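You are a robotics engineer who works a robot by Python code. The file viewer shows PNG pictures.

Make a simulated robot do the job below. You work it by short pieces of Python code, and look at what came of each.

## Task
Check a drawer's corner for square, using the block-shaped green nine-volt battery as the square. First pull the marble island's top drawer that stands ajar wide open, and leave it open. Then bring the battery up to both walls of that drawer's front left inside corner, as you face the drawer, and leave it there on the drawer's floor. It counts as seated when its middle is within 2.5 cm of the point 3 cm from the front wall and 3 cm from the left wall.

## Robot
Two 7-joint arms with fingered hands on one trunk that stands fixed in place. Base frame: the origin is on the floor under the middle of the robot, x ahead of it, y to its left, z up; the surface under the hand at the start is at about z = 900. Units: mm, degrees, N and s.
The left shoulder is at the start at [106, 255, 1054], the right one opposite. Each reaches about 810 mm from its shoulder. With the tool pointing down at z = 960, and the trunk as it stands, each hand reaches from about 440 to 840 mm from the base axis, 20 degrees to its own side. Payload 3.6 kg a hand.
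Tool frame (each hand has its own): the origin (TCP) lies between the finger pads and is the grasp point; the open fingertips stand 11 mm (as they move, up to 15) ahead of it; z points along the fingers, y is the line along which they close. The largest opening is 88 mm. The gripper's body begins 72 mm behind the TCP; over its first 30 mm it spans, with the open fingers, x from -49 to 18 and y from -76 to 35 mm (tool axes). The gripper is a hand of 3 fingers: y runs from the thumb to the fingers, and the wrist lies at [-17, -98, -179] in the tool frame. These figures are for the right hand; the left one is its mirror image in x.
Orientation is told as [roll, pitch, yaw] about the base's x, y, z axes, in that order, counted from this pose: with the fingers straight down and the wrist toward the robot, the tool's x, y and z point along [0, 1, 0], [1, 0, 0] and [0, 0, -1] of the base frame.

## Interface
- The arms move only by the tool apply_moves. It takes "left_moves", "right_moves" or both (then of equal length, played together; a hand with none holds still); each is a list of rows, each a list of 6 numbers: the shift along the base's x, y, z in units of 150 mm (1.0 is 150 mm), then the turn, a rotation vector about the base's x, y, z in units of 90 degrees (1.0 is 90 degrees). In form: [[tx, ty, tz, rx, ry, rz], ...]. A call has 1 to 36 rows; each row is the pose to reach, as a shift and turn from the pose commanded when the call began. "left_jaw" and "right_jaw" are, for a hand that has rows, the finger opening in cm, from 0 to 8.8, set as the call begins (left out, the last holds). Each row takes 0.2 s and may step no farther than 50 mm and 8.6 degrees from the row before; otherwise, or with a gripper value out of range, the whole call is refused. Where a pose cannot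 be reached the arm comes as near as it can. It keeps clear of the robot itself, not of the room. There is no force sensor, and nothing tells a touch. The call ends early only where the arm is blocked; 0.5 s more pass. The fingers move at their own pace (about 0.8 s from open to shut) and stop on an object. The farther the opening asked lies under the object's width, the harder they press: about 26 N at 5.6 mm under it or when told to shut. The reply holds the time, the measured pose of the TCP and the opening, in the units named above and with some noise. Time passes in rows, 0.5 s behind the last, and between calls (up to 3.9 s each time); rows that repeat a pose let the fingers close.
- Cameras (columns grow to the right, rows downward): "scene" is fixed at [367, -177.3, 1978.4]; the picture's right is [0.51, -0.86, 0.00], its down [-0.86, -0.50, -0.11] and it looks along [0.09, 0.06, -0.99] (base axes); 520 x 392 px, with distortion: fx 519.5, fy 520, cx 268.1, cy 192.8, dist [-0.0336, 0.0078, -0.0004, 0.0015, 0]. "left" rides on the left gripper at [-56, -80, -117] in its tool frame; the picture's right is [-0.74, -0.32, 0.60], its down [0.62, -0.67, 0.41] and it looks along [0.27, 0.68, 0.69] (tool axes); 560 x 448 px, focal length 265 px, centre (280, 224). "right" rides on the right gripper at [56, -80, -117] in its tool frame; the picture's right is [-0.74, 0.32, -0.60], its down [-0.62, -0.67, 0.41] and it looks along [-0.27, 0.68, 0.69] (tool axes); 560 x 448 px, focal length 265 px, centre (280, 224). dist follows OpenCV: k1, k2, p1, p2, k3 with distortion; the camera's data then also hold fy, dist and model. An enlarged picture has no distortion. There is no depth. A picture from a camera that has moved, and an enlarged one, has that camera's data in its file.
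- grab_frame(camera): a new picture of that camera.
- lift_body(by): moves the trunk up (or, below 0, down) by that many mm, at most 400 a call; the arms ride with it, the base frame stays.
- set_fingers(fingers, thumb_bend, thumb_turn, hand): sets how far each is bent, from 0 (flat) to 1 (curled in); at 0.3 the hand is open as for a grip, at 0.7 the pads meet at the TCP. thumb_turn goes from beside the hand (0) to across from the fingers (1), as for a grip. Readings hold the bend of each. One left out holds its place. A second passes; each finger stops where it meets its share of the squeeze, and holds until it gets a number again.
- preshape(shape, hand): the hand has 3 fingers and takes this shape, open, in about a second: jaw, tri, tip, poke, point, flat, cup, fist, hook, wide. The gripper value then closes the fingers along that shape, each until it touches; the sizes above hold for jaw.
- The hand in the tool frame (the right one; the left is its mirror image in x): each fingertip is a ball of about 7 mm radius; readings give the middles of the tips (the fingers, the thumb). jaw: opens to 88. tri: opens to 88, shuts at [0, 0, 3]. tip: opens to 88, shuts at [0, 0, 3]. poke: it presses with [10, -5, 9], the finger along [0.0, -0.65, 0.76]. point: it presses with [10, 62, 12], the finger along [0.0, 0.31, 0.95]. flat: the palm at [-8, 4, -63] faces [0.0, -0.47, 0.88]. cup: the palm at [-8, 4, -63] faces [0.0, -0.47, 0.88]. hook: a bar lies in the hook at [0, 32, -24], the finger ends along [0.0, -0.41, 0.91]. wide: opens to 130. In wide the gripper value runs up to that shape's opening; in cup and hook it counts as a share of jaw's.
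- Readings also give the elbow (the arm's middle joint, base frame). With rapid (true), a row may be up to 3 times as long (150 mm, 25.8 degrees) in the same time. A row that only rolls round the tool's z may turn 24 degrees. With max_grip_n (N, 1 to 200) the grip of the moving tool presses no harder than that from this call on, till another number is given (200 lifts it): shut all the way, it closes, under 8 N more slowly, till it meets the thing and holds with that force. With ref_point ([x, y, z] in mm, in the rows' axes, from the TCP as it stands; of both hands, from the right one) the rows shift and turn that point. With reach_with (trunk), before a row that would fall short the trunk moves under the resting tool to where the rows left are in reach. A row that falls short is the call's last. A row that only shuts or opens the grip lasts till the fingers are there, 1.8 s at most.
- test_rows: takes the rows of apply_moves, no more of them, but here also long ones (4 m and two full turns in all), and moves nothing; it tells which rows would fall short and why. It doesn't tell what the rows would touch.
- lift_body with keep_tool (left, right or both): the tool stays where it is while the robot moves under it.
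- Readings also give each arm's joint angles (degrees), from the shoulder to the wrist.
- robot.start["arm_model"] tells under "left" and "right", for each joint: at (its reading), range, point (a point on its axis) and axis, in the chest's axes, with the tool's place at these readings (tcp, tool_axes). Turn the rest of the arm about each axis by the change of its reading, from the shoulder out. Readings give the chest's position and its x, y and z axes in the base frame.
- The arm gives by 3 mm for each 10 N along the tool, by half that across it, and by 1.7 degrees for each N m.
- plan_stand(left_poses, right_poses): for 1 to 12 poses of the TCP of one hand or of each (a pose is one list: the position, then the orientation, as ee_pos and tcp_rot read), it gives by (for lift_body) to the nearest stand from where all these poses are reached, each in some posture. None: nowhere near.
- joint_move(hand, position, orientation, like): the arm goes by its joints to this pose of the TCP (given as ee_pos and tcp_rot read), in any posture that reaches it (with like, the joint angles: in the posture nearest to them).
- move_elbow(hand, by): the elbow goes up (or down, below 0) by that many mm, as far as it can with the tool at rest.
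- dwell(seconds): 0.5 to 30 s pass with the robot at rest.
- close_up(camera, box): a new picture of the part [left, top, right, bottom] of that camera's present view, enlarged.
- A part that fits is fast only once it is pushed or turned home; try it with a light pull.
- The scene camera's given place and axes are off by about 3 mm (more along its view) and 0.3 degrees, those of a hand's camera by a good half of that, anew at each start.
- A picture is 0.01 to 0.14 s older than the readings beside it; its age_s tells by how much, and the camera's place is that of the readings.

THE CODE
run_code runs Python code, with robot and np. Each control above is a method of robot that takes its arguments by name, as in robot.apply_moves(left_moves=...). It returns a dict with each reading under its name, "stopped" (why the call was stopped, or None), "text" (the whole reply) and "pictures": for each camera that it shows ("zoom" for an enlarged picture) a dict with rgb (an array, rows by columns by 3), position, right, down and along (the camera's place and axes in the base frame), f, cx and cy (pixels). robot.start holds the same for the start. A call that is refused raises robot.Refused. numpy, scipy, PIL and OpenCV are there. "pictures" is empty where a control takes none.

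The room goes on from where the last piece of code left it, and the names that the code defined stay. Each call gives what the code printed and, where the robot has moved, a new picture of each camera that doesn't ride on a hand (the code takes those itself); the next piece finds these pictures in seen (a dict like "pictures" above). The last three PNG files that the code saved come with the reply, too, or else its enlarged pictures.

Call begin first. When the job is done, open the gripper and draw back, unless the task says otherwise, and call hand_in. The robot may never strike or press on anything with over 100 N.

Request:
begin()

```text
The code runs in /workdir/runs/start0.
time: 0.0
left_ee_pos: [521.5, 66.4, 1116.9]
left_tcp_rot: [0.0, 0.1, 0.0]
left_width: 87.4
left_shape: jaw
left_bend: [0.3, 0.3, 0.97]
left_fingertips: [[-9.6, 50.4, 3.2], [11.1, 51.5, 3.1], [-0.4, -51.0, 1.5]]
left_joint angles: [116.2, 17.5, -58.6, 99.5, 69.2, -115.6, 70.8]
left_elbow: [400.6, 324.8, 1138.2]
right_ee_pos: [456.6, -369.7, 1171.9]
right_tcp_rot: [0.0, 0.1, 0.2]
right_width: 87.4
right_shape: jaw
right_bend: [0.3, 0.3, 0.97]
right_fingertips: [[10.0, 51.2, 3.4], [-9.6, 51.1, 3.5], [-0.2, -50.8, 1.1]]
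right_joint angles: [120.3, 63.6, -48.0, 105.7, 87.8, -115.4, 38.3]
right_elbow: [251.8, -522.4, 1117.8]
trunk travel left (down, up): [-200.0, 557.0]
chest position: [91.3, -0.6, 1057.7]
chest axes: [[0.9737, 0.0004, -0.2279], [-0.0002, 1.0, 0.0009], [0.2279, -0.0009, 0.9737]]
at 0 s; pictures: scene
```

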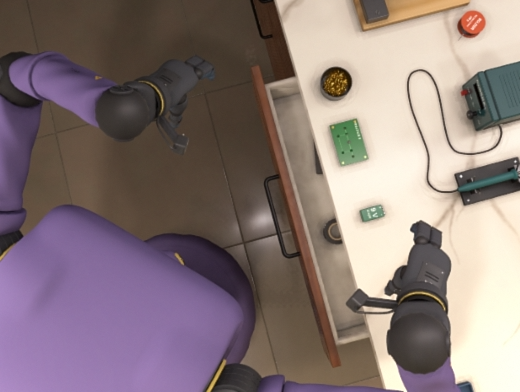

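```python
from PIL import Image
import cv2, json
print(robot.start.keys())
print(robot.start['arm_model'])
for k,v in robot.start['pictures'].items():
    print(k,{a:b for a,b in v.items() if a!='rgb'})
def save(p,name,scale=1):
    im=Image.fromarray(np.asarray(p['rgb']).astype(np.uint8))
    if scale!=1: im=im.resize((int(im.width*scale),int(im.height*scale)),Image.LANCZOS)
    im.save(name)
L=robot.grab_frame(camera='left'); R=robot.grab_frame(camera='right')
print(L['text'])
save(L['pictures']['left'],'l.png',1.6); save(R['pictures']['right'],'r.png',1.6)
save(robot.start['pictures']['scene'],'s.png',2.5)
for k,v in list(L['pictures'].items())+list(R['pictures'].items()):
    print(k,{a:b for a,b in v.items() if a!='rgb'})
```

```text
dict_keys(['stopped', 'text', 'time', 'left_ee_pos', 'left_tcp_rot', 'left_width', 'left_shape', 'left_bend', 'left_fingertips', 'left_joint angles', 'left_elbow', 'right_ee_pos', 'right_tcp_rot', 'right_width', 'right_shape', 'right_bend', 'right_fingertips', 'right_joint angles', 'right_elbow', 'trunk travel left (down, up)', 'chest position', 'chest axes', 'pictures', 'arm_model'])
{'left': {'at': [116.21, 17.54, -58.58, 99.5, 69.25, -115.56, 70.84], 'range': [[-66.0, 170.0], [-23.0, 147.0], [-147.0, 147.0], [2.0, 144.0], [-164.0, 164.0], [-115.0, 115.0], [-172.0, 172.0]], 'point': [[15.7, 187.6, 0.1], [15.7, 255.6, 0.0], [95.6, 283.8, 39.7], [282.0, 326.0, 149.4], [293.4, 252.2, 210.8], [265.4, 85.4, 309.5], [307.7, 85.4, 274.4]], 'axis': [[-0.0002, -1.0, 0.0009], [-0.4453, 0.0009, 0.8954], [-0.8538, -0.3016, -0.4243], [0.5206, -0.4978, -0.6937], [0.1429, 0.8518, -0.504], [-0.6027, -0.329, -0.727], [-0.7699, 0.0003, 0.6382]], 'slides': [False, False, False, False, False, False, False], 'tcp': [401.9, 68.6, 158.0], 'tool_axes': [[-0.0003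, 1.0, -0.0008], [0.973, 0.0004, 0.2308], [0.2308, -0.0007, -0.973]]}, 'right': {'at': [120.3, 63.62, -48.01, 105.75, 87.76, -115.44, 38.34], 'range': [[-66.0, 170.0], [-23.0, 147.0], [-147.0, 147.0], [2.0, 144.0], [-164.0, 164.0], [-115.0, 115.0], [-172.0, 172.0]], 'point': [[15.6, -185.6, 0.4], [15.6, -253.6, 0.5], [51.4, -337.5, 21.7], [141.7, -523.5, 97.8], [165.5, -494.2, 186.8], [189.3, -384.2, 347.1], [231.6, -384.2, 312.0]], 'axis': [[-0.0002, -1.0, 0.0009], [0.5079, -0.0009, -0.8614], [0.3826, -0.8957, 0.2265], [-0.8938, -0.2968, 0.3361], [0.1213, 0.5617, 0.8184], [0.3963, -0.7833, 0.4789], [0.7697, -0.0008, -0.6384]], 'slides': [False, False, False, False, False, False, False], 'tcp': [325.7, -367.7, 195.5], 'tool_axes': [[-0.0005, 1.0, -0.0018], [0.9731, 0.0009, 0.2305], [0.2305, -0.0017, -0.9731]]}}
scene {'position': array([ 367. , -177.3, 1978.4]), 'right': array([ 0.5063, -0.8624,  0.    ]), 'down': array([-0.8572, -0.5033, -0.1089]), 'along': array([ 0.0939,  0.0551, -0.9941]), 'f': 519.5, 'cx': 268.1, 'cy': 192.8, 'fy': 520.0, 'dist': array([-0.0336,  0.0078, -0.0004,  0.0015,  0.    ]), 'model': 'radial', 'age_s': 0.021}
right {'position': array([ 377.8, -315.3, 1287.7]), 'right': array([ 0.3206, -0.7349,  0.5976]), 'down': array([-0.6649, -0.624 , -0.4106]), 'along': array([ 0.6746, -0.2657, -0.6887]), 'f': 265.3, 'cx': 280.0, 'cy': 224.0, 'age_s': 0.02}
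left {'position': array([ 442.2,    8.4, 1234.4]), 'right': array([-0.3172, -0.7349, -0.5994]), 'down': array([-0.6653,  0.6229, -0.4115]), 'along': array([ 0.6758,  0.2682, -0.6865]), 'f': 265.3, 'cx': 280.0, 'cy': 224.0, 'age_s': 0.031}
taken
left {'position': array([ 442.2,    8.4, 1234.4]), 'right': array([-0.3172, -0.7349, -0.5994]), 'down': array([-0.6653,  0.6229, -0.4115]), 'along': array([ 0.6758,  0.2682, -0.6865]), 'f': 265.3, 'cx': 280.0, 'cy': 224.0, 'age_s': 0.031}
right {'position': array([ 377.8, -315.3, 1287.7]), 'right': array([ 0.3206, -0.7349,  0.5976]), 'down': array([-0.6649, -0.624 , -0.4106]), 'along': array([ 0.6746, -0.2657, -0.6887]), 'f': 265.3, 'cx': 280.0, 'cy': 224.0, 'age_s': 0.02}
at 0 s; pictures: l.png, r.png, s.png
```

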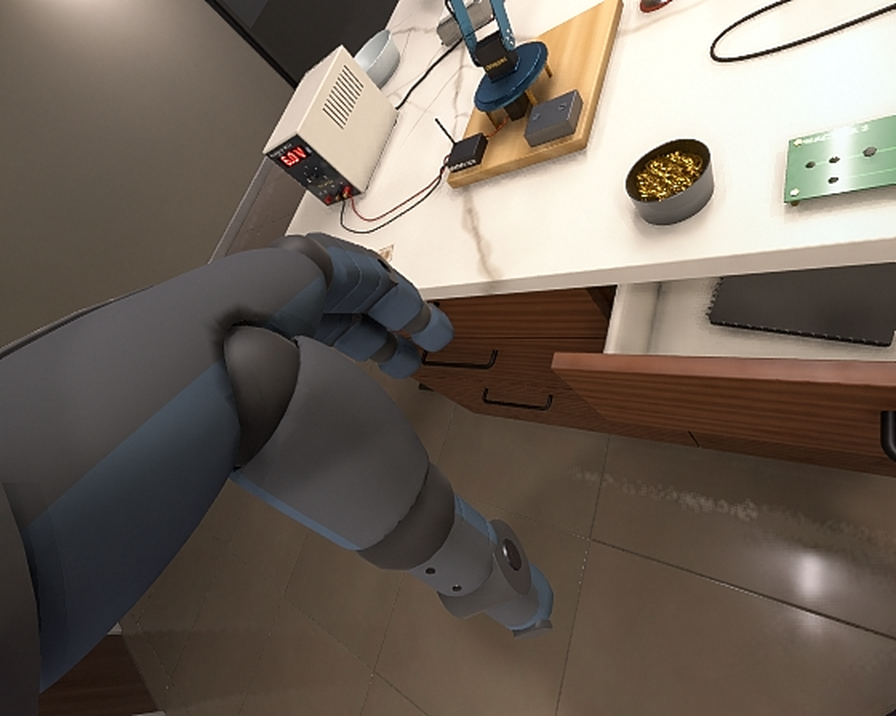

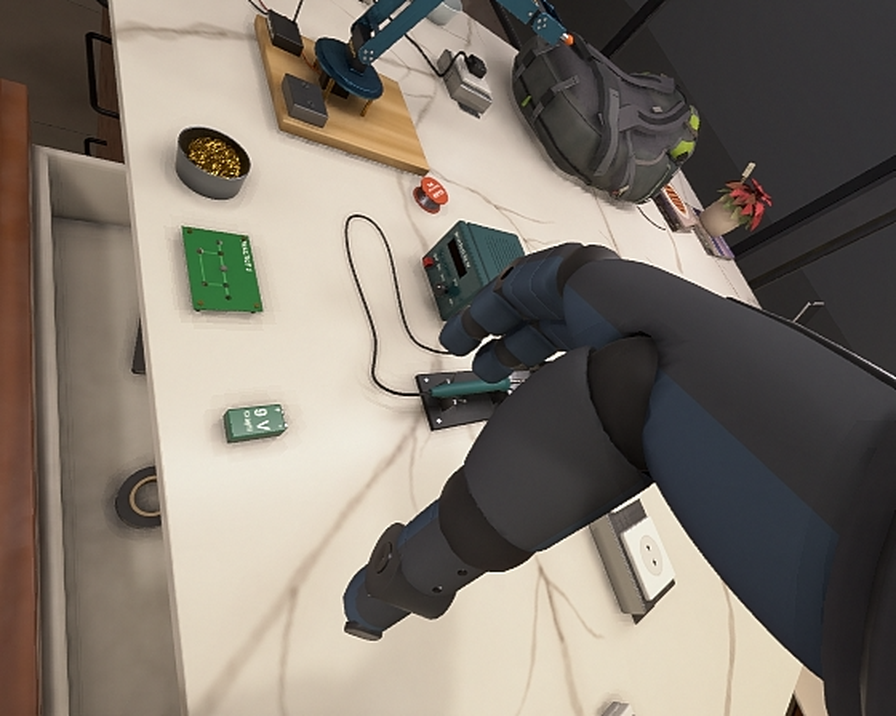

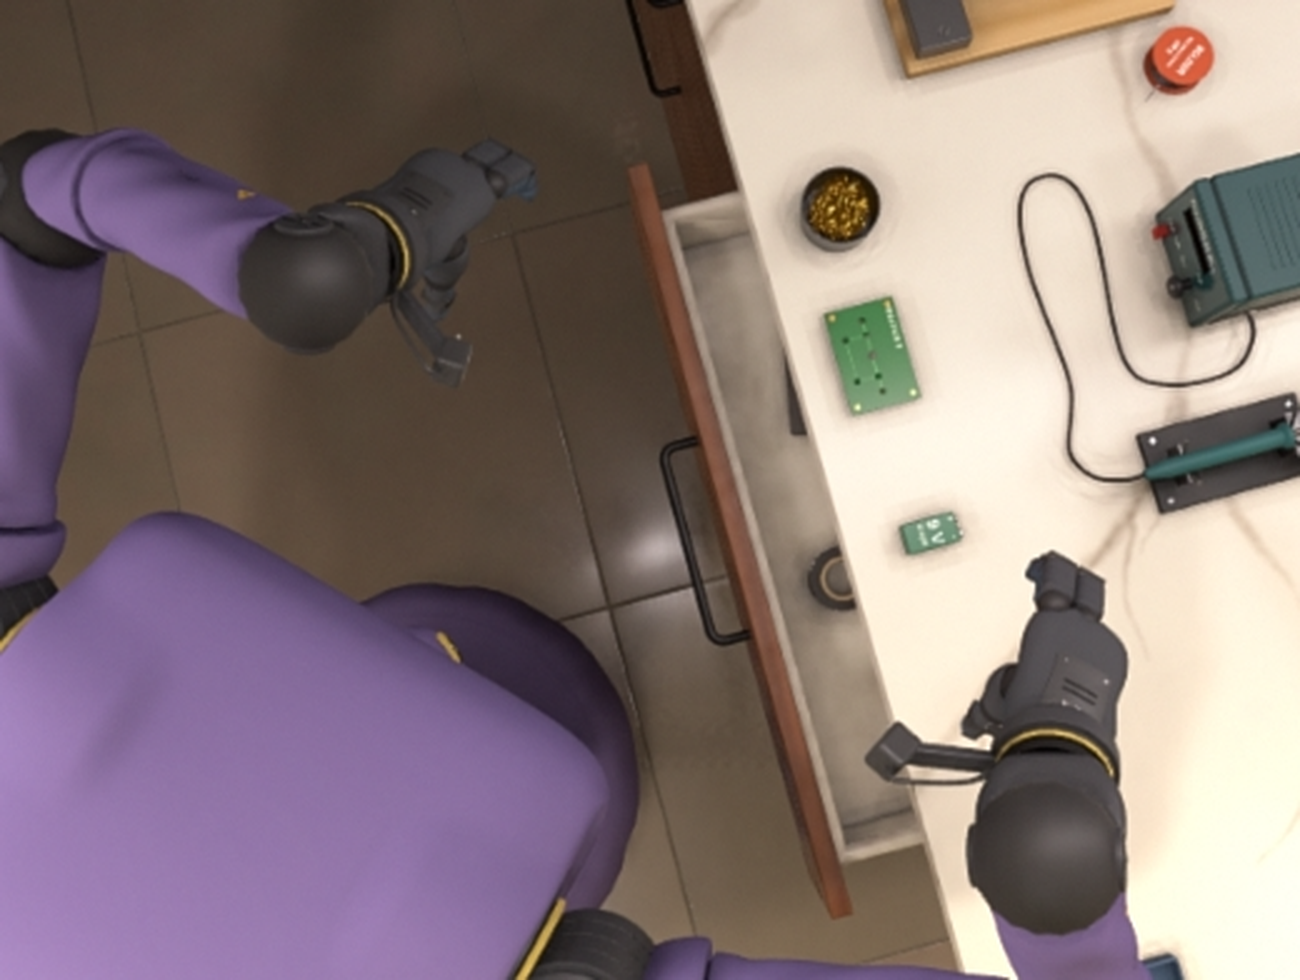

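```python
def ray(p,u,v):
    fx=p['f']; fy=p.get('fy',fx)
    if 'dist' in p and p.get('dist') is not None:
        K=np.array([[fx,0,p['cx']],[0,fy,p['cy']],[0,0,1.]])
        x,y=cv2.undistortPoints(np.array([[[u,v]]],float),K,np.array(p['dist'],float))[0,0]
    else:
        x,y=(u-p['cx'])/fx,(v-p['cy'])/fy
    d=x*np.array(p['right'])+y*np.array(p['down'])+np.array(p['along'])
    return np.array(p['position'],float),d/np.linalg.norm(d)
def onz(p,u,v,z):
    o,d=ray(p,u,v); return o+d*(z-o[2])/d[2]
def tri(*obs):
    A=np.zeros((3,3));b=np.zeros(3);rs=[]
    for p,u,v in obs:
        o,d=ray(p,u,v);M=np.eye(3)-np.outer(d,d);A+=M;b+=M@o;rs.append((o,M))
    X=np.linalg.solve(A,b)
    return X.round(1),[round(float(np.linalg.norm(M@(X-o))),1) for o,M in rs]
def proj(p,X):
    d=np.array(X,float)-np.array(p['position'])
    x,y,z=d@np.array(p['right']),d@np.array(p['down']),d@np.array(p['along'])
    x/=z;y/=z
    if 'dist' in p and p.get('dist') is not None:
        k1,k2,p1,p2,k3=p['dist'];r2=x*x+y*y;f=1+k1*r2+k2*r2*r2+k3*r2**3
        x,y=x*f+2*p1*x*y+p2*(r2+2*x*x),y*f+p1*(r2+2*y*y)+2*p2*x*y
    return np.array([p['cx']+p['f']*x,p['cy']+p.get('fy',p['f'])*y])
S0=robot.start['pictures']['scene'];L0=L['pictures']['left'];R0=R['pictures']['right']
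def s(u,v): return (S0,u/2.5-.3,v/2.5-.3)
def l(u,v): return (L0,u/1.6-.2,v/1.6-.2)
def r(u,v): return (R0,u/1.6-.2,v/1.6-.2)
print('bat',tri(s(930,532),r(255,421)))
print('pcb corner',tri(s(831,317),r(188,236),l(795,193)))
print('pcb corner',tri(s(887,303),r(243,238),l(799,143)))
print('front top left corner out',tri(s(629,169),l(552,365)))
print('front top left corner in',tri(s(648,166),l(556,352),r(26,84)))
print('inner corner top',tri(s(676,222),r(49,157)))
for u,v in [(690,0),(960,980),(737,190),(850,914),(831,918),(663,450),(712,642)]:
    print(u,v,onz(S0,u/2.5,v/2.5,900).round(),onz(S0,u/2.5,v/2.5,800).round())
z=robot.close_up(camera='scene',box=[235,50,385,200]); save(z['pictures']['zoom'],'z1.png'); Z1=z['pictures']['zoom']
z=robot.close_up(camera='scene',box=[250,160,400,280]); save(z['pictures']['zoom'],'z2.png'); Z2=z['pictures']['zoom']
print({a:b for a,b in Z2.items() if a!='rgb'},Z2['rgb'].shape)
```

```text
bat (array([ 542.7, -324.3,  897.5]), [0.4, 0.4])
pcb corner (array([ 651.6, -167.5,  915.3]), [5.5, 6.0, 4.5])
pcb corner (array([ 684.7, -200.2,  920. ]), [4.0, 3.3, 2.8])
front top left corner out (array([687.7,  51.5, 885.8]), [2.5, 2.5])
front top left corner in (array([703. ,  41.6, 871.8]), [2.1, 3.3, 3.1])
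inner corner top (array([686. ,   6. , 817.1]), [1.2, 1.2])
690 0 [843.  82. 900.] [887. 106. 800.]
960 980 [ 239. -523.  900.] [ 227. -555.  800.]
737 190 [715. -39. 900.] [747. -27. 800.]
850 914 [ 239. -421.  900.] [ 228. -443.  800.]
831 918 [ 229. -409.  900.] [ 216. -430.  800.]
663 450 [489. -99. 900.] [500. -91. 800.]
712 642 [ 372. -214.  900.] [ 372. -218.  800.]
{'position': array([ 367. , -177.3, 1978.4]), 'right': array([ 0.5063, -0.8624,  0.    ]), 'down': array([-0.8572, -0.5033, -0.1089]), 'along': array([ 0.0939,  0.0551, -0.9941]), 'f': 1693.8, 'cx': 74.1, 'cy': 106.8, 'age_s': 0.021} (392, 520, 3)
at 0 s; pictures: z1.png, z2.png
```

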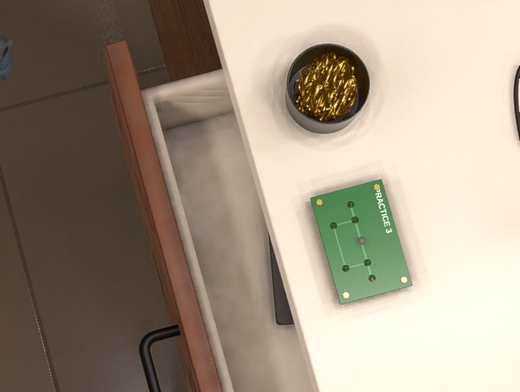

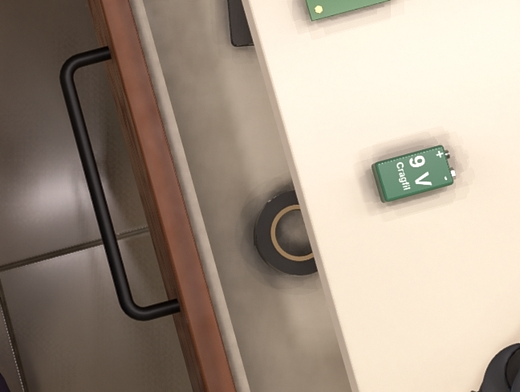

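```python
from scipy.spatial.transform import Rotation as Rot, Slerp
RB=np.array([[0,1,0],[1,0,0],[0,0,-1.]]).T
def Rm(rpy): return Rot.from_euler('xyz',rpy,degrees=True).as_matrix()@RB
def rpy_of(R): return Rot.from_matrix(R@RB.T).as_euler('xyz',degrees=True)
ST=dict(robot.start)
CMD={h:(np.array(ST[h+'_ee_pos'],float),Rm(ST[h+'_tcp_rot'])) for h in('left','right')}
def upd(r):
    for k,v in r.items():
        if k not in('pictures','text'): ST[k]=v
def sync(h): CMD[h]=(np.array(ST[h+'_ee_pos'],float),Rm(ST[h+'_tcp_rot']))
def show(h):
    print(h,'pos',ST[h+'_ee_pos'],'rot',ST[h+'_tcp_rot'],'w',ST[h+'_width'],'q',ST[h+'_joint angles'],'elb',ST[h+'_elbow'],'stopped',ST['stopped'],'t',ST['time'])
def mkrows(h,wps,step=30,astep=7,start=None):
    p0,R0_=start or CMD[h]; rows=[];p,Rc=p0,R0_
    for q,o in wps:
        q=np.array(q,float); Rn=Rc if o is None else (Rm(o) if np.size(o)==3 else o)
        rv=Rot.from_matrix(Rn@Rc.T).as_rotvec()
        n=max(1,int(np.ceil(max(np.linalg.norm(q-p)/step,np.degrees(np.linalg.norm(rv))/astep))))
        for i in range(1,n+1):
            pi=p+(q-p)*i/n; Ri=Rot.from_rotvec(rv*i/n).as_matrix()@Rc
            rows.append([float(a) for a in list((pi-p0)/150)+list(Rot.from_matrix(Ri@R0_.T).as_rotvec()/(np.pi/2))])
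        p,Rc=q,Rn
    return rows,(p,Rc)
def test(h,wps):
    rows,_=mkrows(h,wps,step=100,astep=25)
    r=robot.test_rows(**{h+'_moves':rows}); print(r['text']); return r
def go(h,wps,step=30,astep=7,jaw=None,hold=0,verbose=True,**kw):
    rows,end=mkrows(h,wps,step,astep); rows+= [rows[-1]]*hold
    assert len(rows)<=36,len(rows)
    a={h+'_moves':rows}
    if jaw is not None: a[h+'_jaw']=jaw
    r=robot.apply_moves(**a,**kw); upd(r); CMD[h]=end
    err=np.array(ST[h+'_ee_pos'])-end[0]
    if r['stopped'] or np.linalg.norm(err)>6: print('!!',r['text'])
    if verbose: show(h); print('err',err.round(1),'chest',ST['chest position'])
    return r
def grab(c,name=None,scale=1.6):
    p=robot.grab_frame(camera=c)['pictures'][c]
    if name: save(p,name,scale)
    return p
def zoom(c,box,name=None,scale=1):
    p=robot.close_up(camera=c,box=[int(b) for b in box])['pictures']['zoom']
    if name: save(p,name,scale)
    return p
test('left',[([450,-20,1080],[0,0,-45])])
for t in [0,100,200,300]:
    for o in ([0,0,-45],[0,-30,-45],[0,-60,-45]):
        P=[436-.707*t,-155+.707*t,800]
        print(t,o,robot.plan_stand(left_poses=[P+o])['text'])
```

```text
every row is in reach
left fingertips at the last pose, as now bent (base frame): [[479.0, -62.0, 1079.0], [493.0, -48.0, 1079.0], [414.0, 17.0, 1080.0]]
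0 [0, 0, -45] by: 0.0
0 [0, -30, -45] by: 0.0
0 [0, -60, -45] by: 0.0
100 [0, 0, -45] by: 0.0
100 [0, -30, -45] by: 100.0
100 [0, -60, -45] by: 0.0
200 [0, 0, -45] by: 200.0
200 [0, -30, -45] by: 200.0
200 [0, -60, -45] by: 100.0
300 [0, 0, -45] by: 200.0
300 [0, -30, -45] by: 200.0
300 [0, -60, -45] by: 100.0
at 0 s; pictures: scene
```

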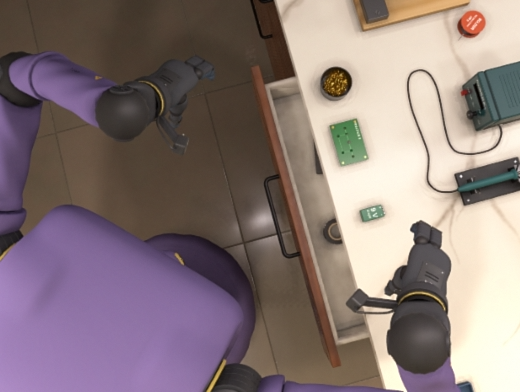

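```python
go('left',[([420,30,1060],[0,15,-60])])
L1=grab('left','l.png')
```

```text
left pos [420.4, 32.2, 1061.8] rot [0.2, 15.1, -59.9] w 87.4 q [115.2, 20.3, -62.9, 107.2, 99.2, -97.0, 31.1] elb [400.0, 338.1, 1130.3] stopped None t 3.0
err [0.4 2.2 1.8] chest [90.6, -1.2, 1055.9]
at 3 s; pictures: scene, l.png
```

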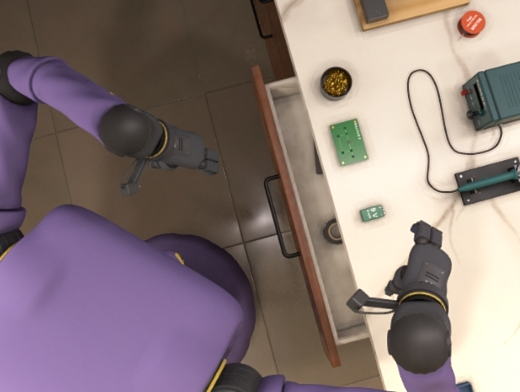

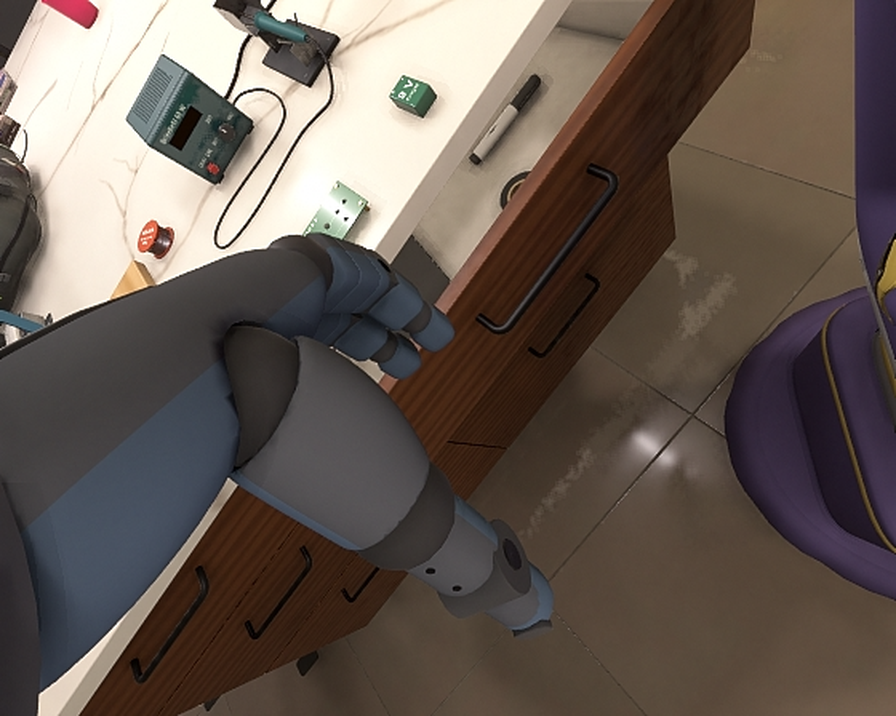

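```python
ZL1=zoom('left',[280,85,420,225],'z1.png',1.6)
ZS=zoom('scene',[240,165,340,265],'z2.png',1.6)
ZL2=zoom('left',[225,35,295,91],'z3.png',1.2)
print(ZL1['rgb'].shape,ZS['rgb'].shape)
```

```text
(448, 560, 3) (392, 520, 3)
at 3 s; pictures: z1.png, z2.png, z3.png
```

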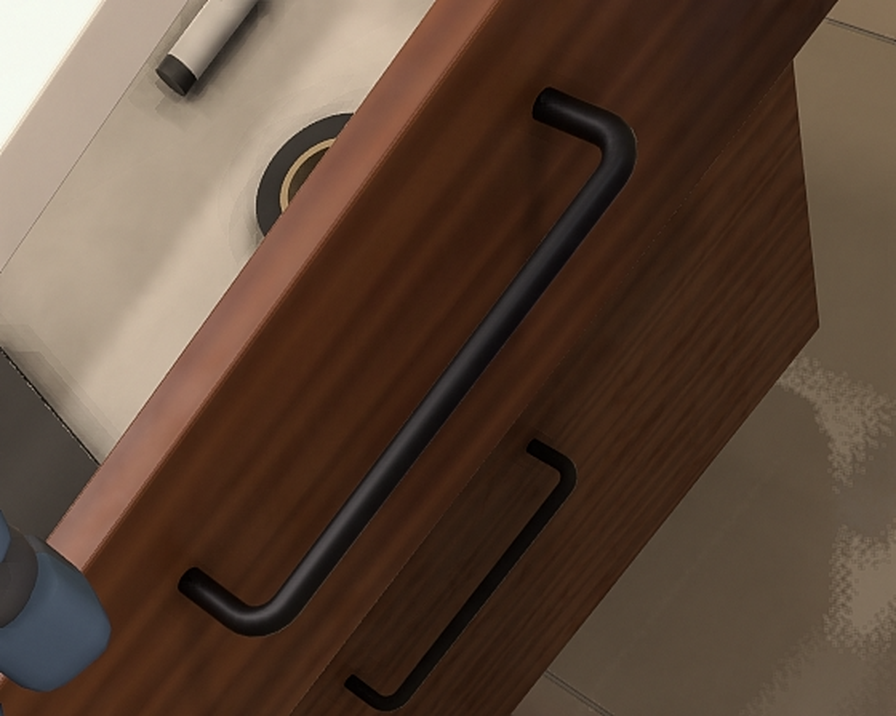

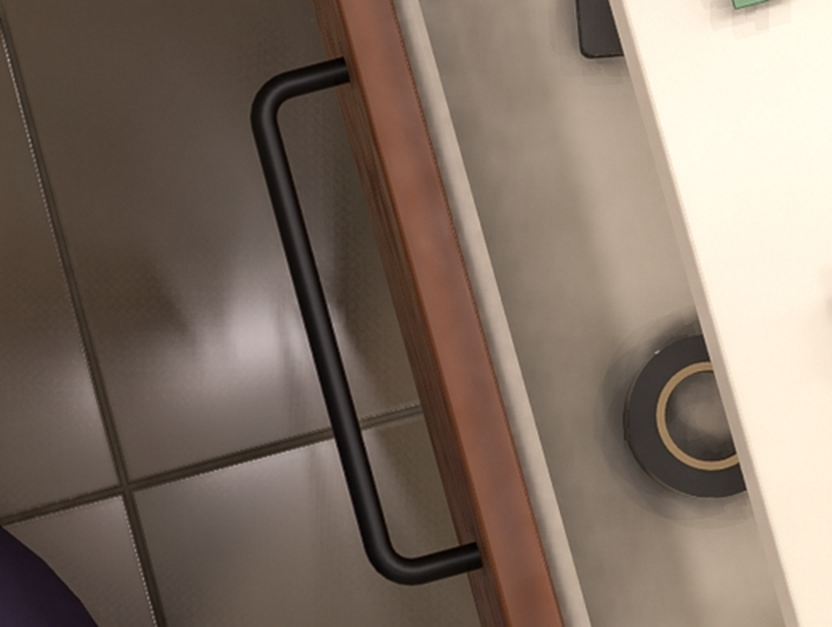

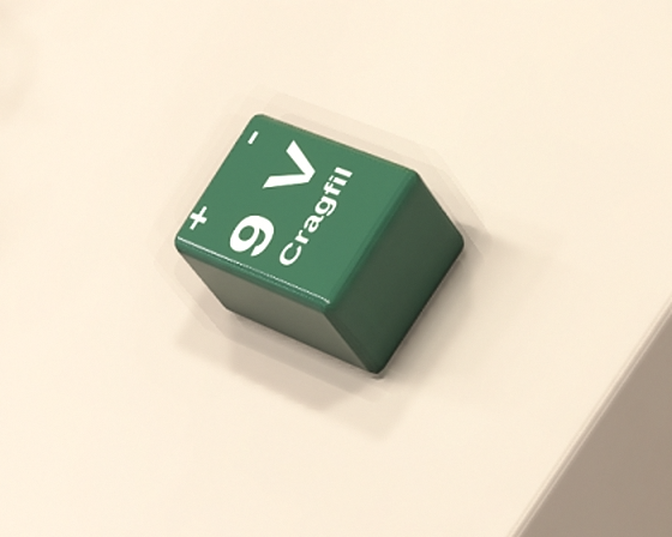

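```python
def O(p,u,v,sc=1.6): return (p,(u+.5)/sc-.5,(v+.5)/sc-.5)
hl=tri(O(ZL1,262,641),O(ZS,258,90)); hr=tri(O(ZL1,641,133),O(ZS,386,577))
print(hl,hr)
print('posts',tri(O(ZL1,190,580),O(ZS,348,68)),tri(O(ZL1,545,104),O(ZS,482,553)))
# battery top corners in Z2 (scale 1), ZL2 (1.2)
for a,b in [((375,164),(330,306)),((442,145),(176,240)),((453,184),(256,114)),((386,202),(417,172))]:
    print('bat',tri(O(Z2,*a,1),O(ZL2,*b,1.2)))
print('batbottom',[onz(*O(ZL2,*b,1.2),z).round(1) for b in [(378,374),(465,243),(226,309)] for z in (880,890,900)])
print('front top right',tri(O(L1,655,0),s(829,900)))
print('tape',tri(O(ZL1,345,190),O(ZS,710,416)))
```

```text
(array([497.6, -92.1, 821.9]), [1.3, 1.3]) (array([ 369.4, -218.1,  828.5]), [2.8, 2.8])
posts (array([ 520. , -116.4,  824.4]), [1.8, 1.8]) (array([ 394. , -243.5,  822.6]), [2.6, 2.6])
bat (array([ 527.9, -299.6,  926.4]), [2.6, 2.6])
bat (array([ 558.9, -330.1,  926.7]), [3.1, 3.1])
bat (array([ 541.7, -347.4,  926.6]), [2.4, 2.4])
bat (array([ 510.9, -316.9,  926.3]), [2.3, 2.3])
batbottom [array([ 545.8, -337.9,  880. ]), array([ 539.6, -325.9,  890. ]), array([ 533.3, -314. ,  900. ]), array([ 526.6, -356.9,  880. ]), array([ 521. , -344.3,  890. ]), array([ 515.3, -331.7,  900. ]), array([ 579.8, -371.7,  880. ]), array([ 572.5, -358.7,  890. ]), array([ 565.2, -345.6,  900. ])]
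front top right (array([ 270.1, -414.8,  819.4]), [38.6, 38.6])
tape (array([ 482.6, -297.5,  743.9]), [4.4, 4.4])
at 3 s; pictures: none, as the robot has not moved
```

```python
test('left',[([440,120,1040],[0,0,-110])])
```

```text
every row is in reach
left fingertips at the last pose, as now bent (base frame): [[413.0, 77.0, 1039.0], [432.0, 70.0, 1039.0], [457.0, 169.0, 1040.0]]
at 3 s; pictures: scene
```

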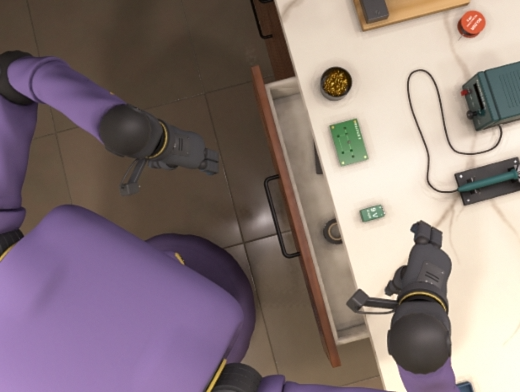

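```python
go('left',[([440,120,1000],[0,0,-110])])
L2=grab('left','l.png')
```

```text
left pos [439.7, 122.7, 1001.1] rot [-0.1, -0.1, -110.0] w 87.4 q [91.3, 35.8, -49.7, 107.5, 114.0, -94.7, -33.4] elb [370.2, 417.8, 1019.8] stopped None t 5.0
err [-0.3  2.7  1.1] chest [92.0, -0.1, 1059.0]
at 5 s; pictures: scene, l.png
```

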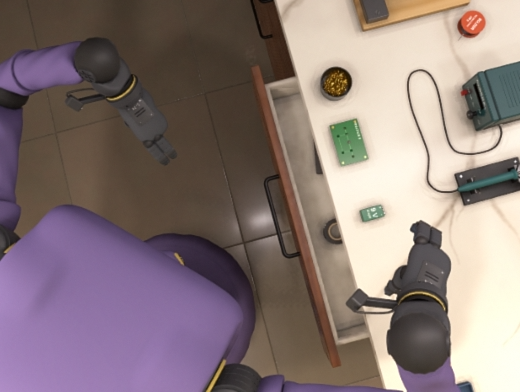

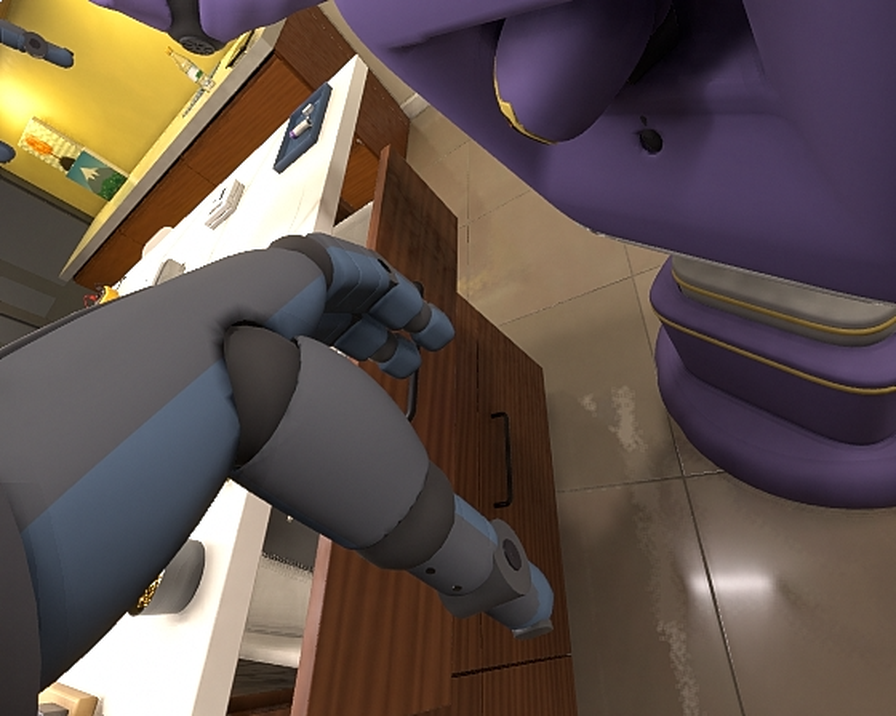

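```python
rr=robot.lift_body(by=200); upd(rr); print(rr['text']); sync('left'); sync('right')
L3=grab('left','l.png'); R3=grab('right','r.png')
```

```text
time: 7.9
left_ee_pos: [441.3, 122.1, 1200.3]
left_tcp_rot: [-0.1, -0.2, -109.9]
left_width: 87.4
left_shape: jaw
left_bend: [0.3, 0.3, 0.97]
left_fingertips: [[-9.6, 50.4, 3.2], [11.1, 51.5, 3.1], [-0.4, -51.0, 1.5]]
left_joint angles: [77.4, 25.2, -40.6, 91.6, 103.6, -106.1, -41.2]
left_elbow: [331.3, 368.9, 1196.3]
right_ee_pos: [457.9, -369.3, 1369.1]
right_tcp_rot: [0.1, -0.1, 0.0]
right_width: 87.4
right_shape: jaw
right_bend: [0.3, 0.3, 0.97]
right_fingertips: [[10.0, 51.2, 3.4], [-9.6, 51.1, 3.5], [-0.2, -50.8, 1.1]]
right_joint angles: [103.2, 54.6, -42.2, 95.7, 75.4, -115.3, 31.0]
right_elbow: [238.2, -500.9, 1312.2]
trunk travel left (down, up): [-400.0, 357.0]
chest position: [27.9, -1.6, 1259.4]
chest axes: [[0.9978, 0.0, -0.0663], [0.0, 1.0, 0.0006], [0.0663, -0.0006, 0.9978]]
at 8 s; pictures: scene, l.png, r.png
```

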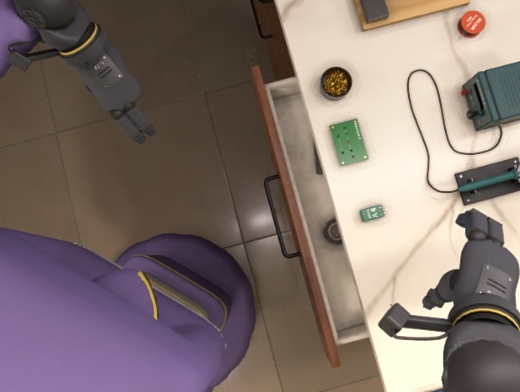

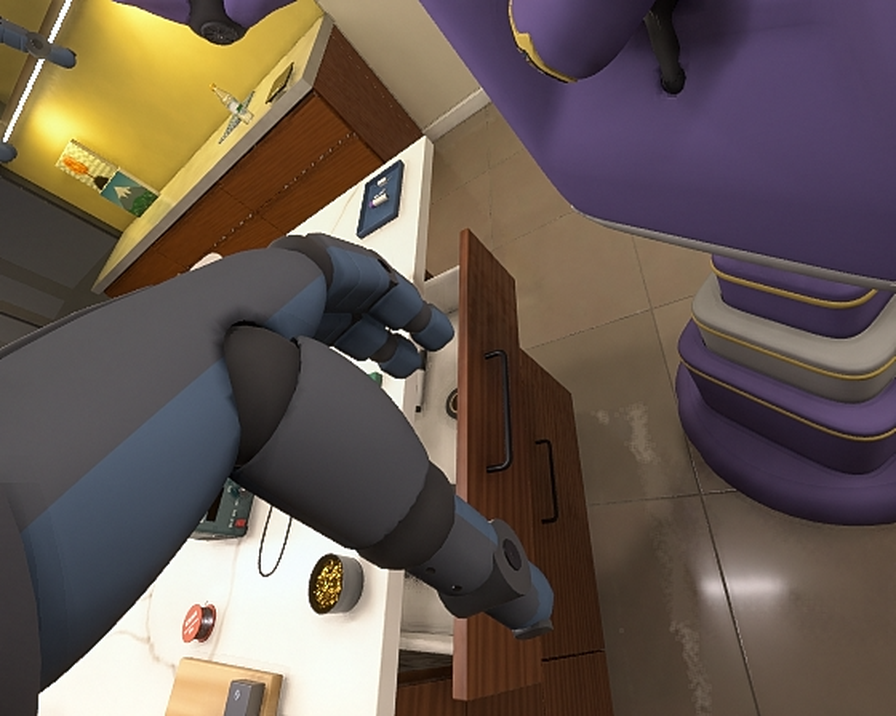

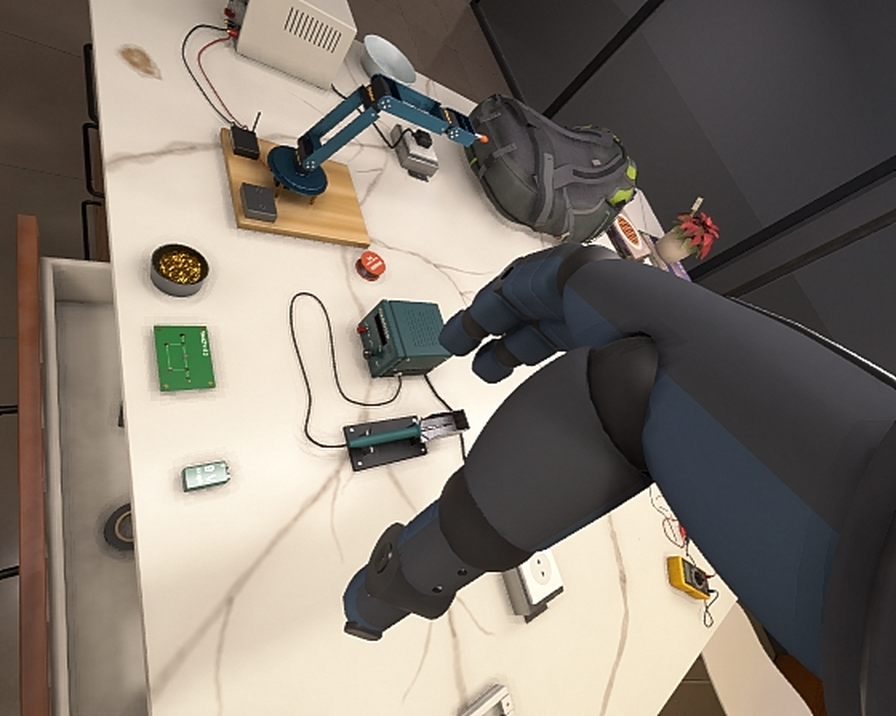

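```python
S3=grab('scene','s.png',2.5)
def s3(u,v): return O(S3,u,v,2.5)
print('skirt corner',tri((S3,222,333),O(L3,580,214)))
print('front top right out',tri(s(831,918),O(L3,468,229)))
print('front top left out',tri(s(629,169),O(L3,468,700),l(552,365),O(R3,18,215)))
print('front top left in',tri(s(648,166),O(L3,452,697),O(R3,37,216)))
print('handle L',tri(O(ZL1,262,641),O(ZS,258,90),O(L3,510,468)))
print('handle R',tri(O(ZL1,641,133),O(ZS,386,577),O(L3,505,352)))
print('handle L',tri(O(ZL1,262,641),O(L3,510,468)))
print('handle R',tri(O(ZL1,641,133),O(L3,505,352)))
print('inner corner top',tri(s(676,222),r(49,157),O(R3,52,265)))
print('inner corner floor',tri(s(686,249),r(52,217),O(R3,56,301)))
```

```text
skirt corner (array([ 171.2, -180. ,  905.7]), [4.2, 4.2])
front top right out (array([ 223. , -413.3,  872.7]), [2.7, 2.7])
front top left out (array([691.9,  54.4, 870.3]), [2.9, 2.5, 6.0, 3.6])
front top left in (array([702.5,  43. , 871.4]), [1.3, 0.6, 1.1])
handle L (array([496.9, -92. , 820.9]), [1.1, 2.0, 1.8])
handle R (array([ 368.8, -218.5,  823.4]), [3.5, 3.4, 2.8])
handle L (array([496.1, -92.4, 820.5]), [1.1, 1.1])
handle R (array([ 366.7, -234.9,  802.9]), [1.7, 1.7])
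inner corner top (array([685. ,   6.4, 817.8]), [2.2, 0.5, 2.0])
inner corner floor (array([685.7,   1.9, 725.5]), [9.1, 5.2, 4.1])
at 8 s; pictures: s.png
```

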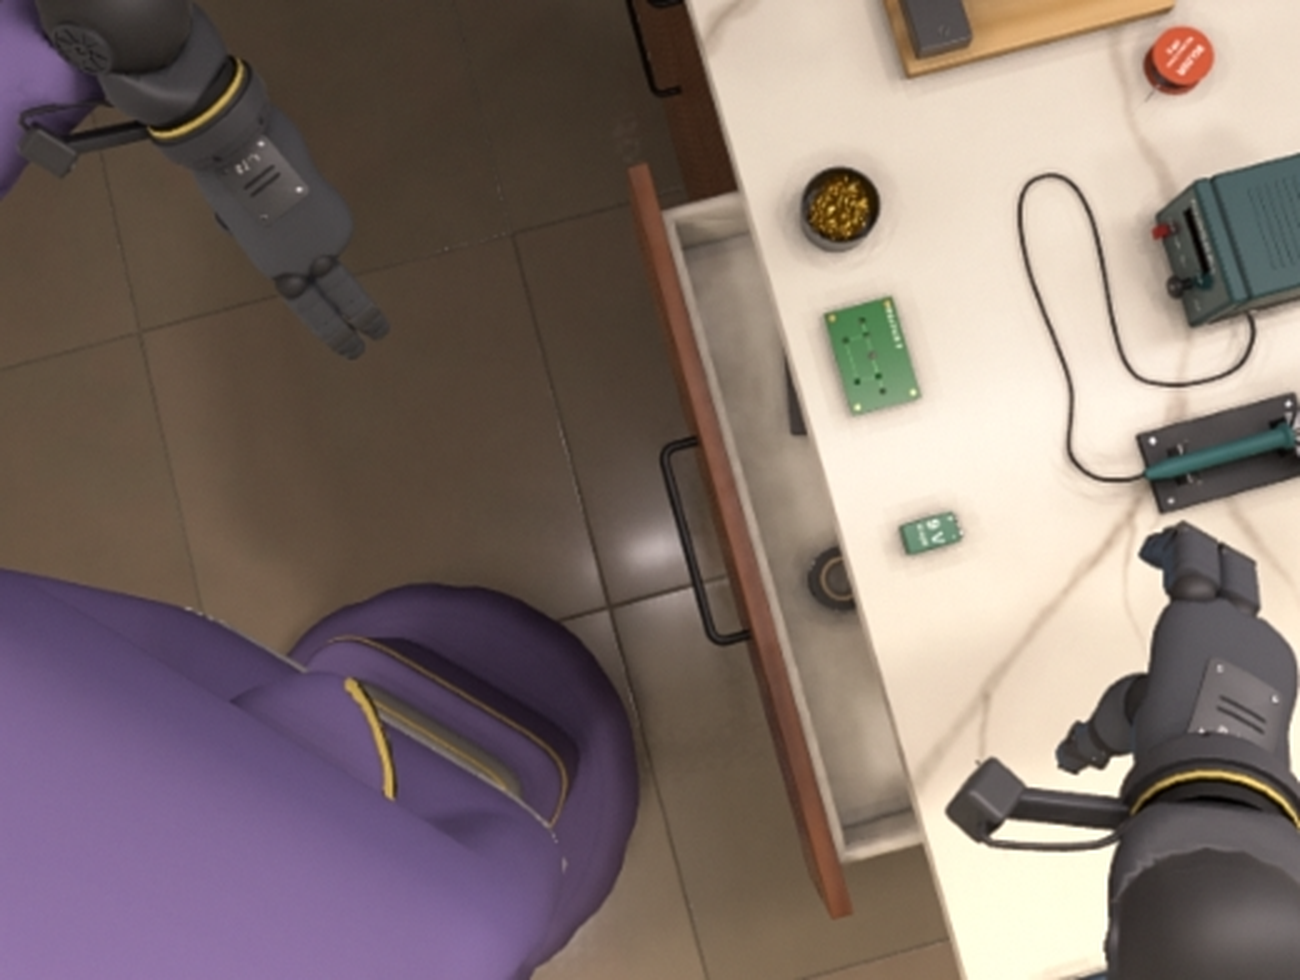

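```python
TH=44.9
U=np.array([np.cos(np.radians(TH)),np.sin(np.radians(TH)),0]); N=np.array([-U[1],U[0],0]); Zv=np.array([0,0,1.])
def D(u,n,z): return u*U+n*N+z*Zv
def toD(p): p=np.array(p,float); return np.array([p@U,p@N,p[2]]).round(1)
for nme,p in dict(hl=[496.9,-92,821],hr=[368.8,-218.5,823],fl=[691.9,54.4,870],fr=[223,-413.3,872],fin=[702.5,43,871],ic=[685,6.4,818],post=[520,-116.4,824],bat=[535,-323.5,926]).items(): print(nme,toD(p))
print('col low',tri(s3(567,790),O(L3,680,350)),'grey',tri(s3(515,780),O(L3,692,312)))
YAW=TH-90
for pit in (-20,-35,-50):
    print(pit)
    test('left',[(D(300,-300,1000),[0,pit,YAW]),(D(235,-415,822),None)]+[(D(235,-415+t,822),None) for t in (50,100,150,200,250,300)])
```

```text
hl [ 287.  -415.9  821. ]
hr [ 107.  -415.1  823. ]
fl [ 528.5 -449.9  870. ]
fr [-133.8 -450.2  872. ]
fin [ 528.  -465.4  871. ]
ic [ 489.7 -479.   818. ]
post [ 286.2 -449.5  824. ]
bat [ 150.6 -606.8  926. ]
col low (array([ 138.5, -168.8,  437.3]), [2.1, 2.1]) grey (array([ 138.2, -113.9,  621.1]), [11.8, 11.8])
-20
every row is in reach
left fingertips at the last pose, as now bent (base frame): [[273.0, 42.0, 838.0], [288.0, 56.0, 838.0], [212.0, 117.0, 805.0]]
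-35
every row is in reach
left fingertips at the last pose, as now bent (base frame): [[270.0, 46.0, 850.0], [284.0, 60.0, 850.0], [217.0, 113.0, 793.0]]
-50
every row is in reach
left fingertips at the last pose, as now bent (base frame): [[264.0, 51.0, 860.0], [278.0, 66.0, 860.0], [223.0, 106.0, 784.0]]
at 8 s; pictures: scene
```

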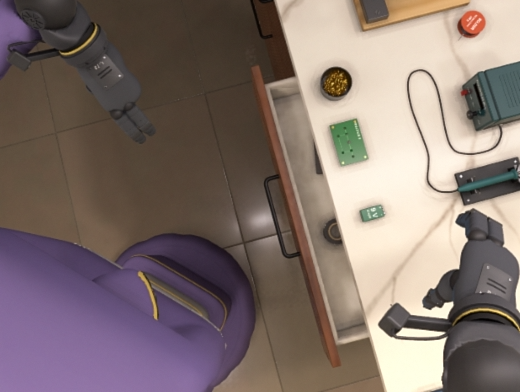

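```python
rr=robot.lift_body(by=50); upd(rr); sync('left'); sync('right'); print(ST['chest position'],ST['chest axes'])
OH=[0,-38,YAW]; RH=Rm(OH); BAR=D(235,-415.5,822)
G=BAR+6*RH[:,2]
test('left',[(D(330,-260,1020),OH),(G-70*RH[:,2],None),(G,None)]+[(G+t*N,None) for t in (50,100,150,200,250,300)])
```

```text
[18.8, -1.1, 1306.0] [[0.999, 0.0, -0.0442], [0.0, 1.0, 0.0006], [0.0442, -0.0006, 0.999]]
every row is in reach
left fingertips at the last pose, as now bent (base frame): [[272.0, 44.0, 848.0], [286.0, 58.0, 848.0], [222.0, 109.0, 786.0]]
at 9 s; pictures: scene
```

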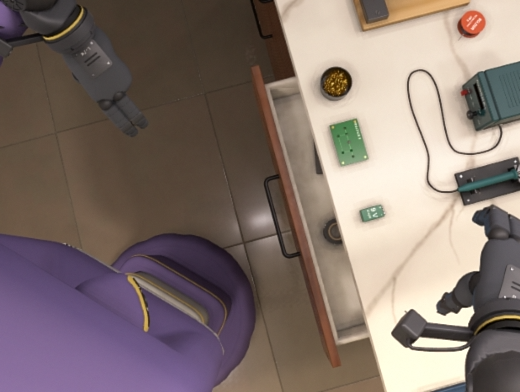

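```python
go('left',[(D(330,-260,1020),OH),(G-80*RH[:,2],None)],jaw=3.0,hold=2)
print(ST['left_fingertips'])
L4=grab('left')
def mark(p,pts,name,sc=1.6,lines=()):
    im=cv2.resize(np.asarray(p['rgb']).astype(np.uint8),None,fx=sc,fy=sc,interpolation=cv2.INTER_CUBIC)
    f=lambda X: tuple(int(round(a)) for a in (proj(p,X)+.5)*sc-.5)
    for X in pts: cv2.circle(im,f(X),3,(255,0,0),-1)
    for a,b in lines: cv2.line(im,f(a),f(b),(0,255,0),1)
    Image.fromarray(im).save(name)
mark(L4,[BAR,D(287,-415.5,822),D(107,-415.5,822),D(287,-450,822),D(107,-450,822)],'l.png',2,lines=[(D(0,-450,871),D(400,-450,871))])
```

```text
left pos [427.1, -96.4, 881.9] rot [0.3, -38.0, -45.3] w 29.7 q [7.5, 0.1, -41.2, 85.2, 19.0, -14.5, -16.3] elb [88.0, 234.6, 998.7] stopped None t 13.4
err [-0.5 -0.2  1.6] chest [19.0, -1.9, 1307.9]
[[-10.6, 22.3, 3.2], [10.0, 22.8, 3.1], [0.0, -23.0, 3.3]]
at 13 s; pictures: scene, l.png
```

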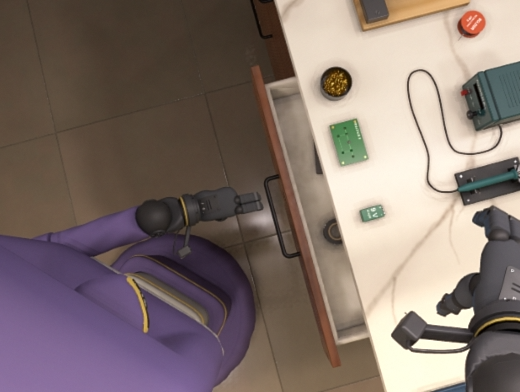

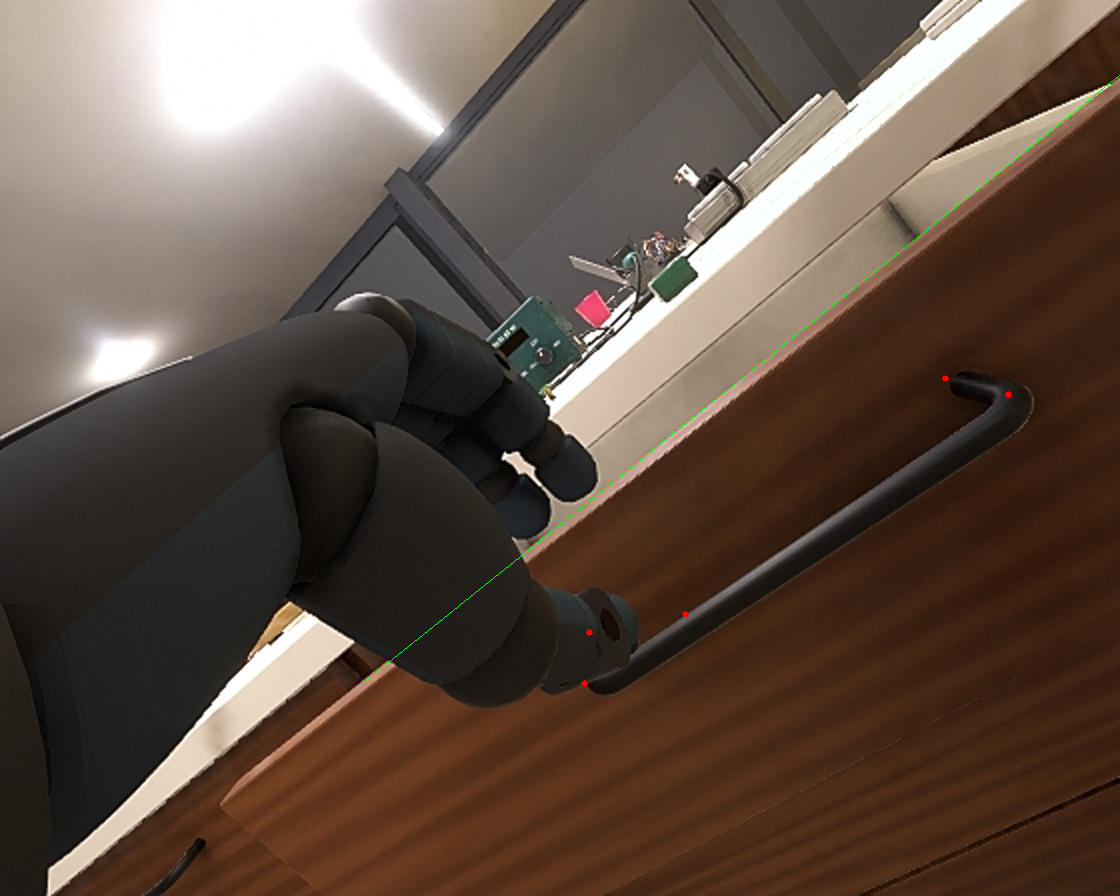

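```python
def onn(p,u,v,n):
    o,d=ray(p,u,v); return o+d*(n-o@N)/(d@N)
for uv in [(800,549),(680,637),(940,452)]:
    print([toD(onn(*O(L4,*uv,2),n)) for n in(-412,-415.5,-419)])
print('post',toD(tri(O(L4,958,384,2),O(ZL1,545,104),O(ZS,482,553))[0]), toD(tri(O(L4,958,384,2),O(ZL1,545,104))[0]))
print('cornerR',toD(tri(O(L4,1032,396,2),O(ZL1,641,133))[0]),toD(tri(O(L4,1032,396,2),O(ZS,386,577))[0]))
print('front TL',tri(O(L4,222,805,2),O(L3,468,700),s(629,169)))
print(toD(L4['position']))
for uv in [(690,263),(663,302)]: print([toD(onn(*O(L4,*uv,2),n)) for n in(-585,)])
```

```text
[array([ 186.7, -412. ,  819.7]), array([ 186.9, -415.5,  817.7]), array([ 187.1, -419. ,  815.6])]
[array([ 241.7, -412. ,  817.3]), array([ 243. , -415.5,  815.2]), array([ 244.3, -419. ,  813. ])]
[array([ 133.3, -412. ,  820.5]), array([ 132.4, -415.5,  818.5]), array([ 131.6, -419. ,  816.4])]
post [ 105.9 -451.5  817.6] [ 103.  -453.4  815.6]
cornerR [  99.2 -421.5  813.3] [ 106.1 -416.   817.3]
front TL (array([692.2,  56.9, 867.8]), [1.1, 2.0, 1.7])
[ 175.7 -234.4  925. ]
[array([ 134.7, -585. ,  914. ])]
[array([ 161.3, -585. ,  907.2])]
at 13 s; pictures: none, as the robot has not moved
```

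```python
BAR=D(232,-415.5,817); G=BAR+5*RH[:,2]
go('left',[(G-30*RH[:,2],None)],step=15,hold=1)
go('left',[(G,None)],step=8,hold=1)
print(ST['left_fingertips'])
L5=grab('left'); mark(L5,[BAR],'l.png',2)
zoom('scene',[215,150,315,260],'z1.png',1.6);
```

```text
left pos [445.4, -121.3, 837.6] rot [0.2, -38.0, -45.2] w 29.7 q [15.0, -3.6, -46.0, 66.1, 22.0, -2.5, -15.6] elb [122.7, 212.8, 1009.3] stopped None t 14.6
err [-1.4 -1.6  0.9] chest [19.4, -2.3, 1307.9]
left pos [460.1, -132.9, 815.0] rot [0.2, -38.0, -45.2] w 29.7 q [35.4, -0.4, -83.3, 52.5, -85.1, -20.6, 128.8] elb [208.8, 221.2, 1048.8] stopped None t 18.6
err [ 0.3 -0.2  1.9] chest [19.8, -0.6, 1308.1]
[[-10.6, 22.3, 3.2], [10.0, 22.8, 3.1], [0.0, -23.0, 3.3]]
at 19 s; pictures: scene, l.png, z1.png
```

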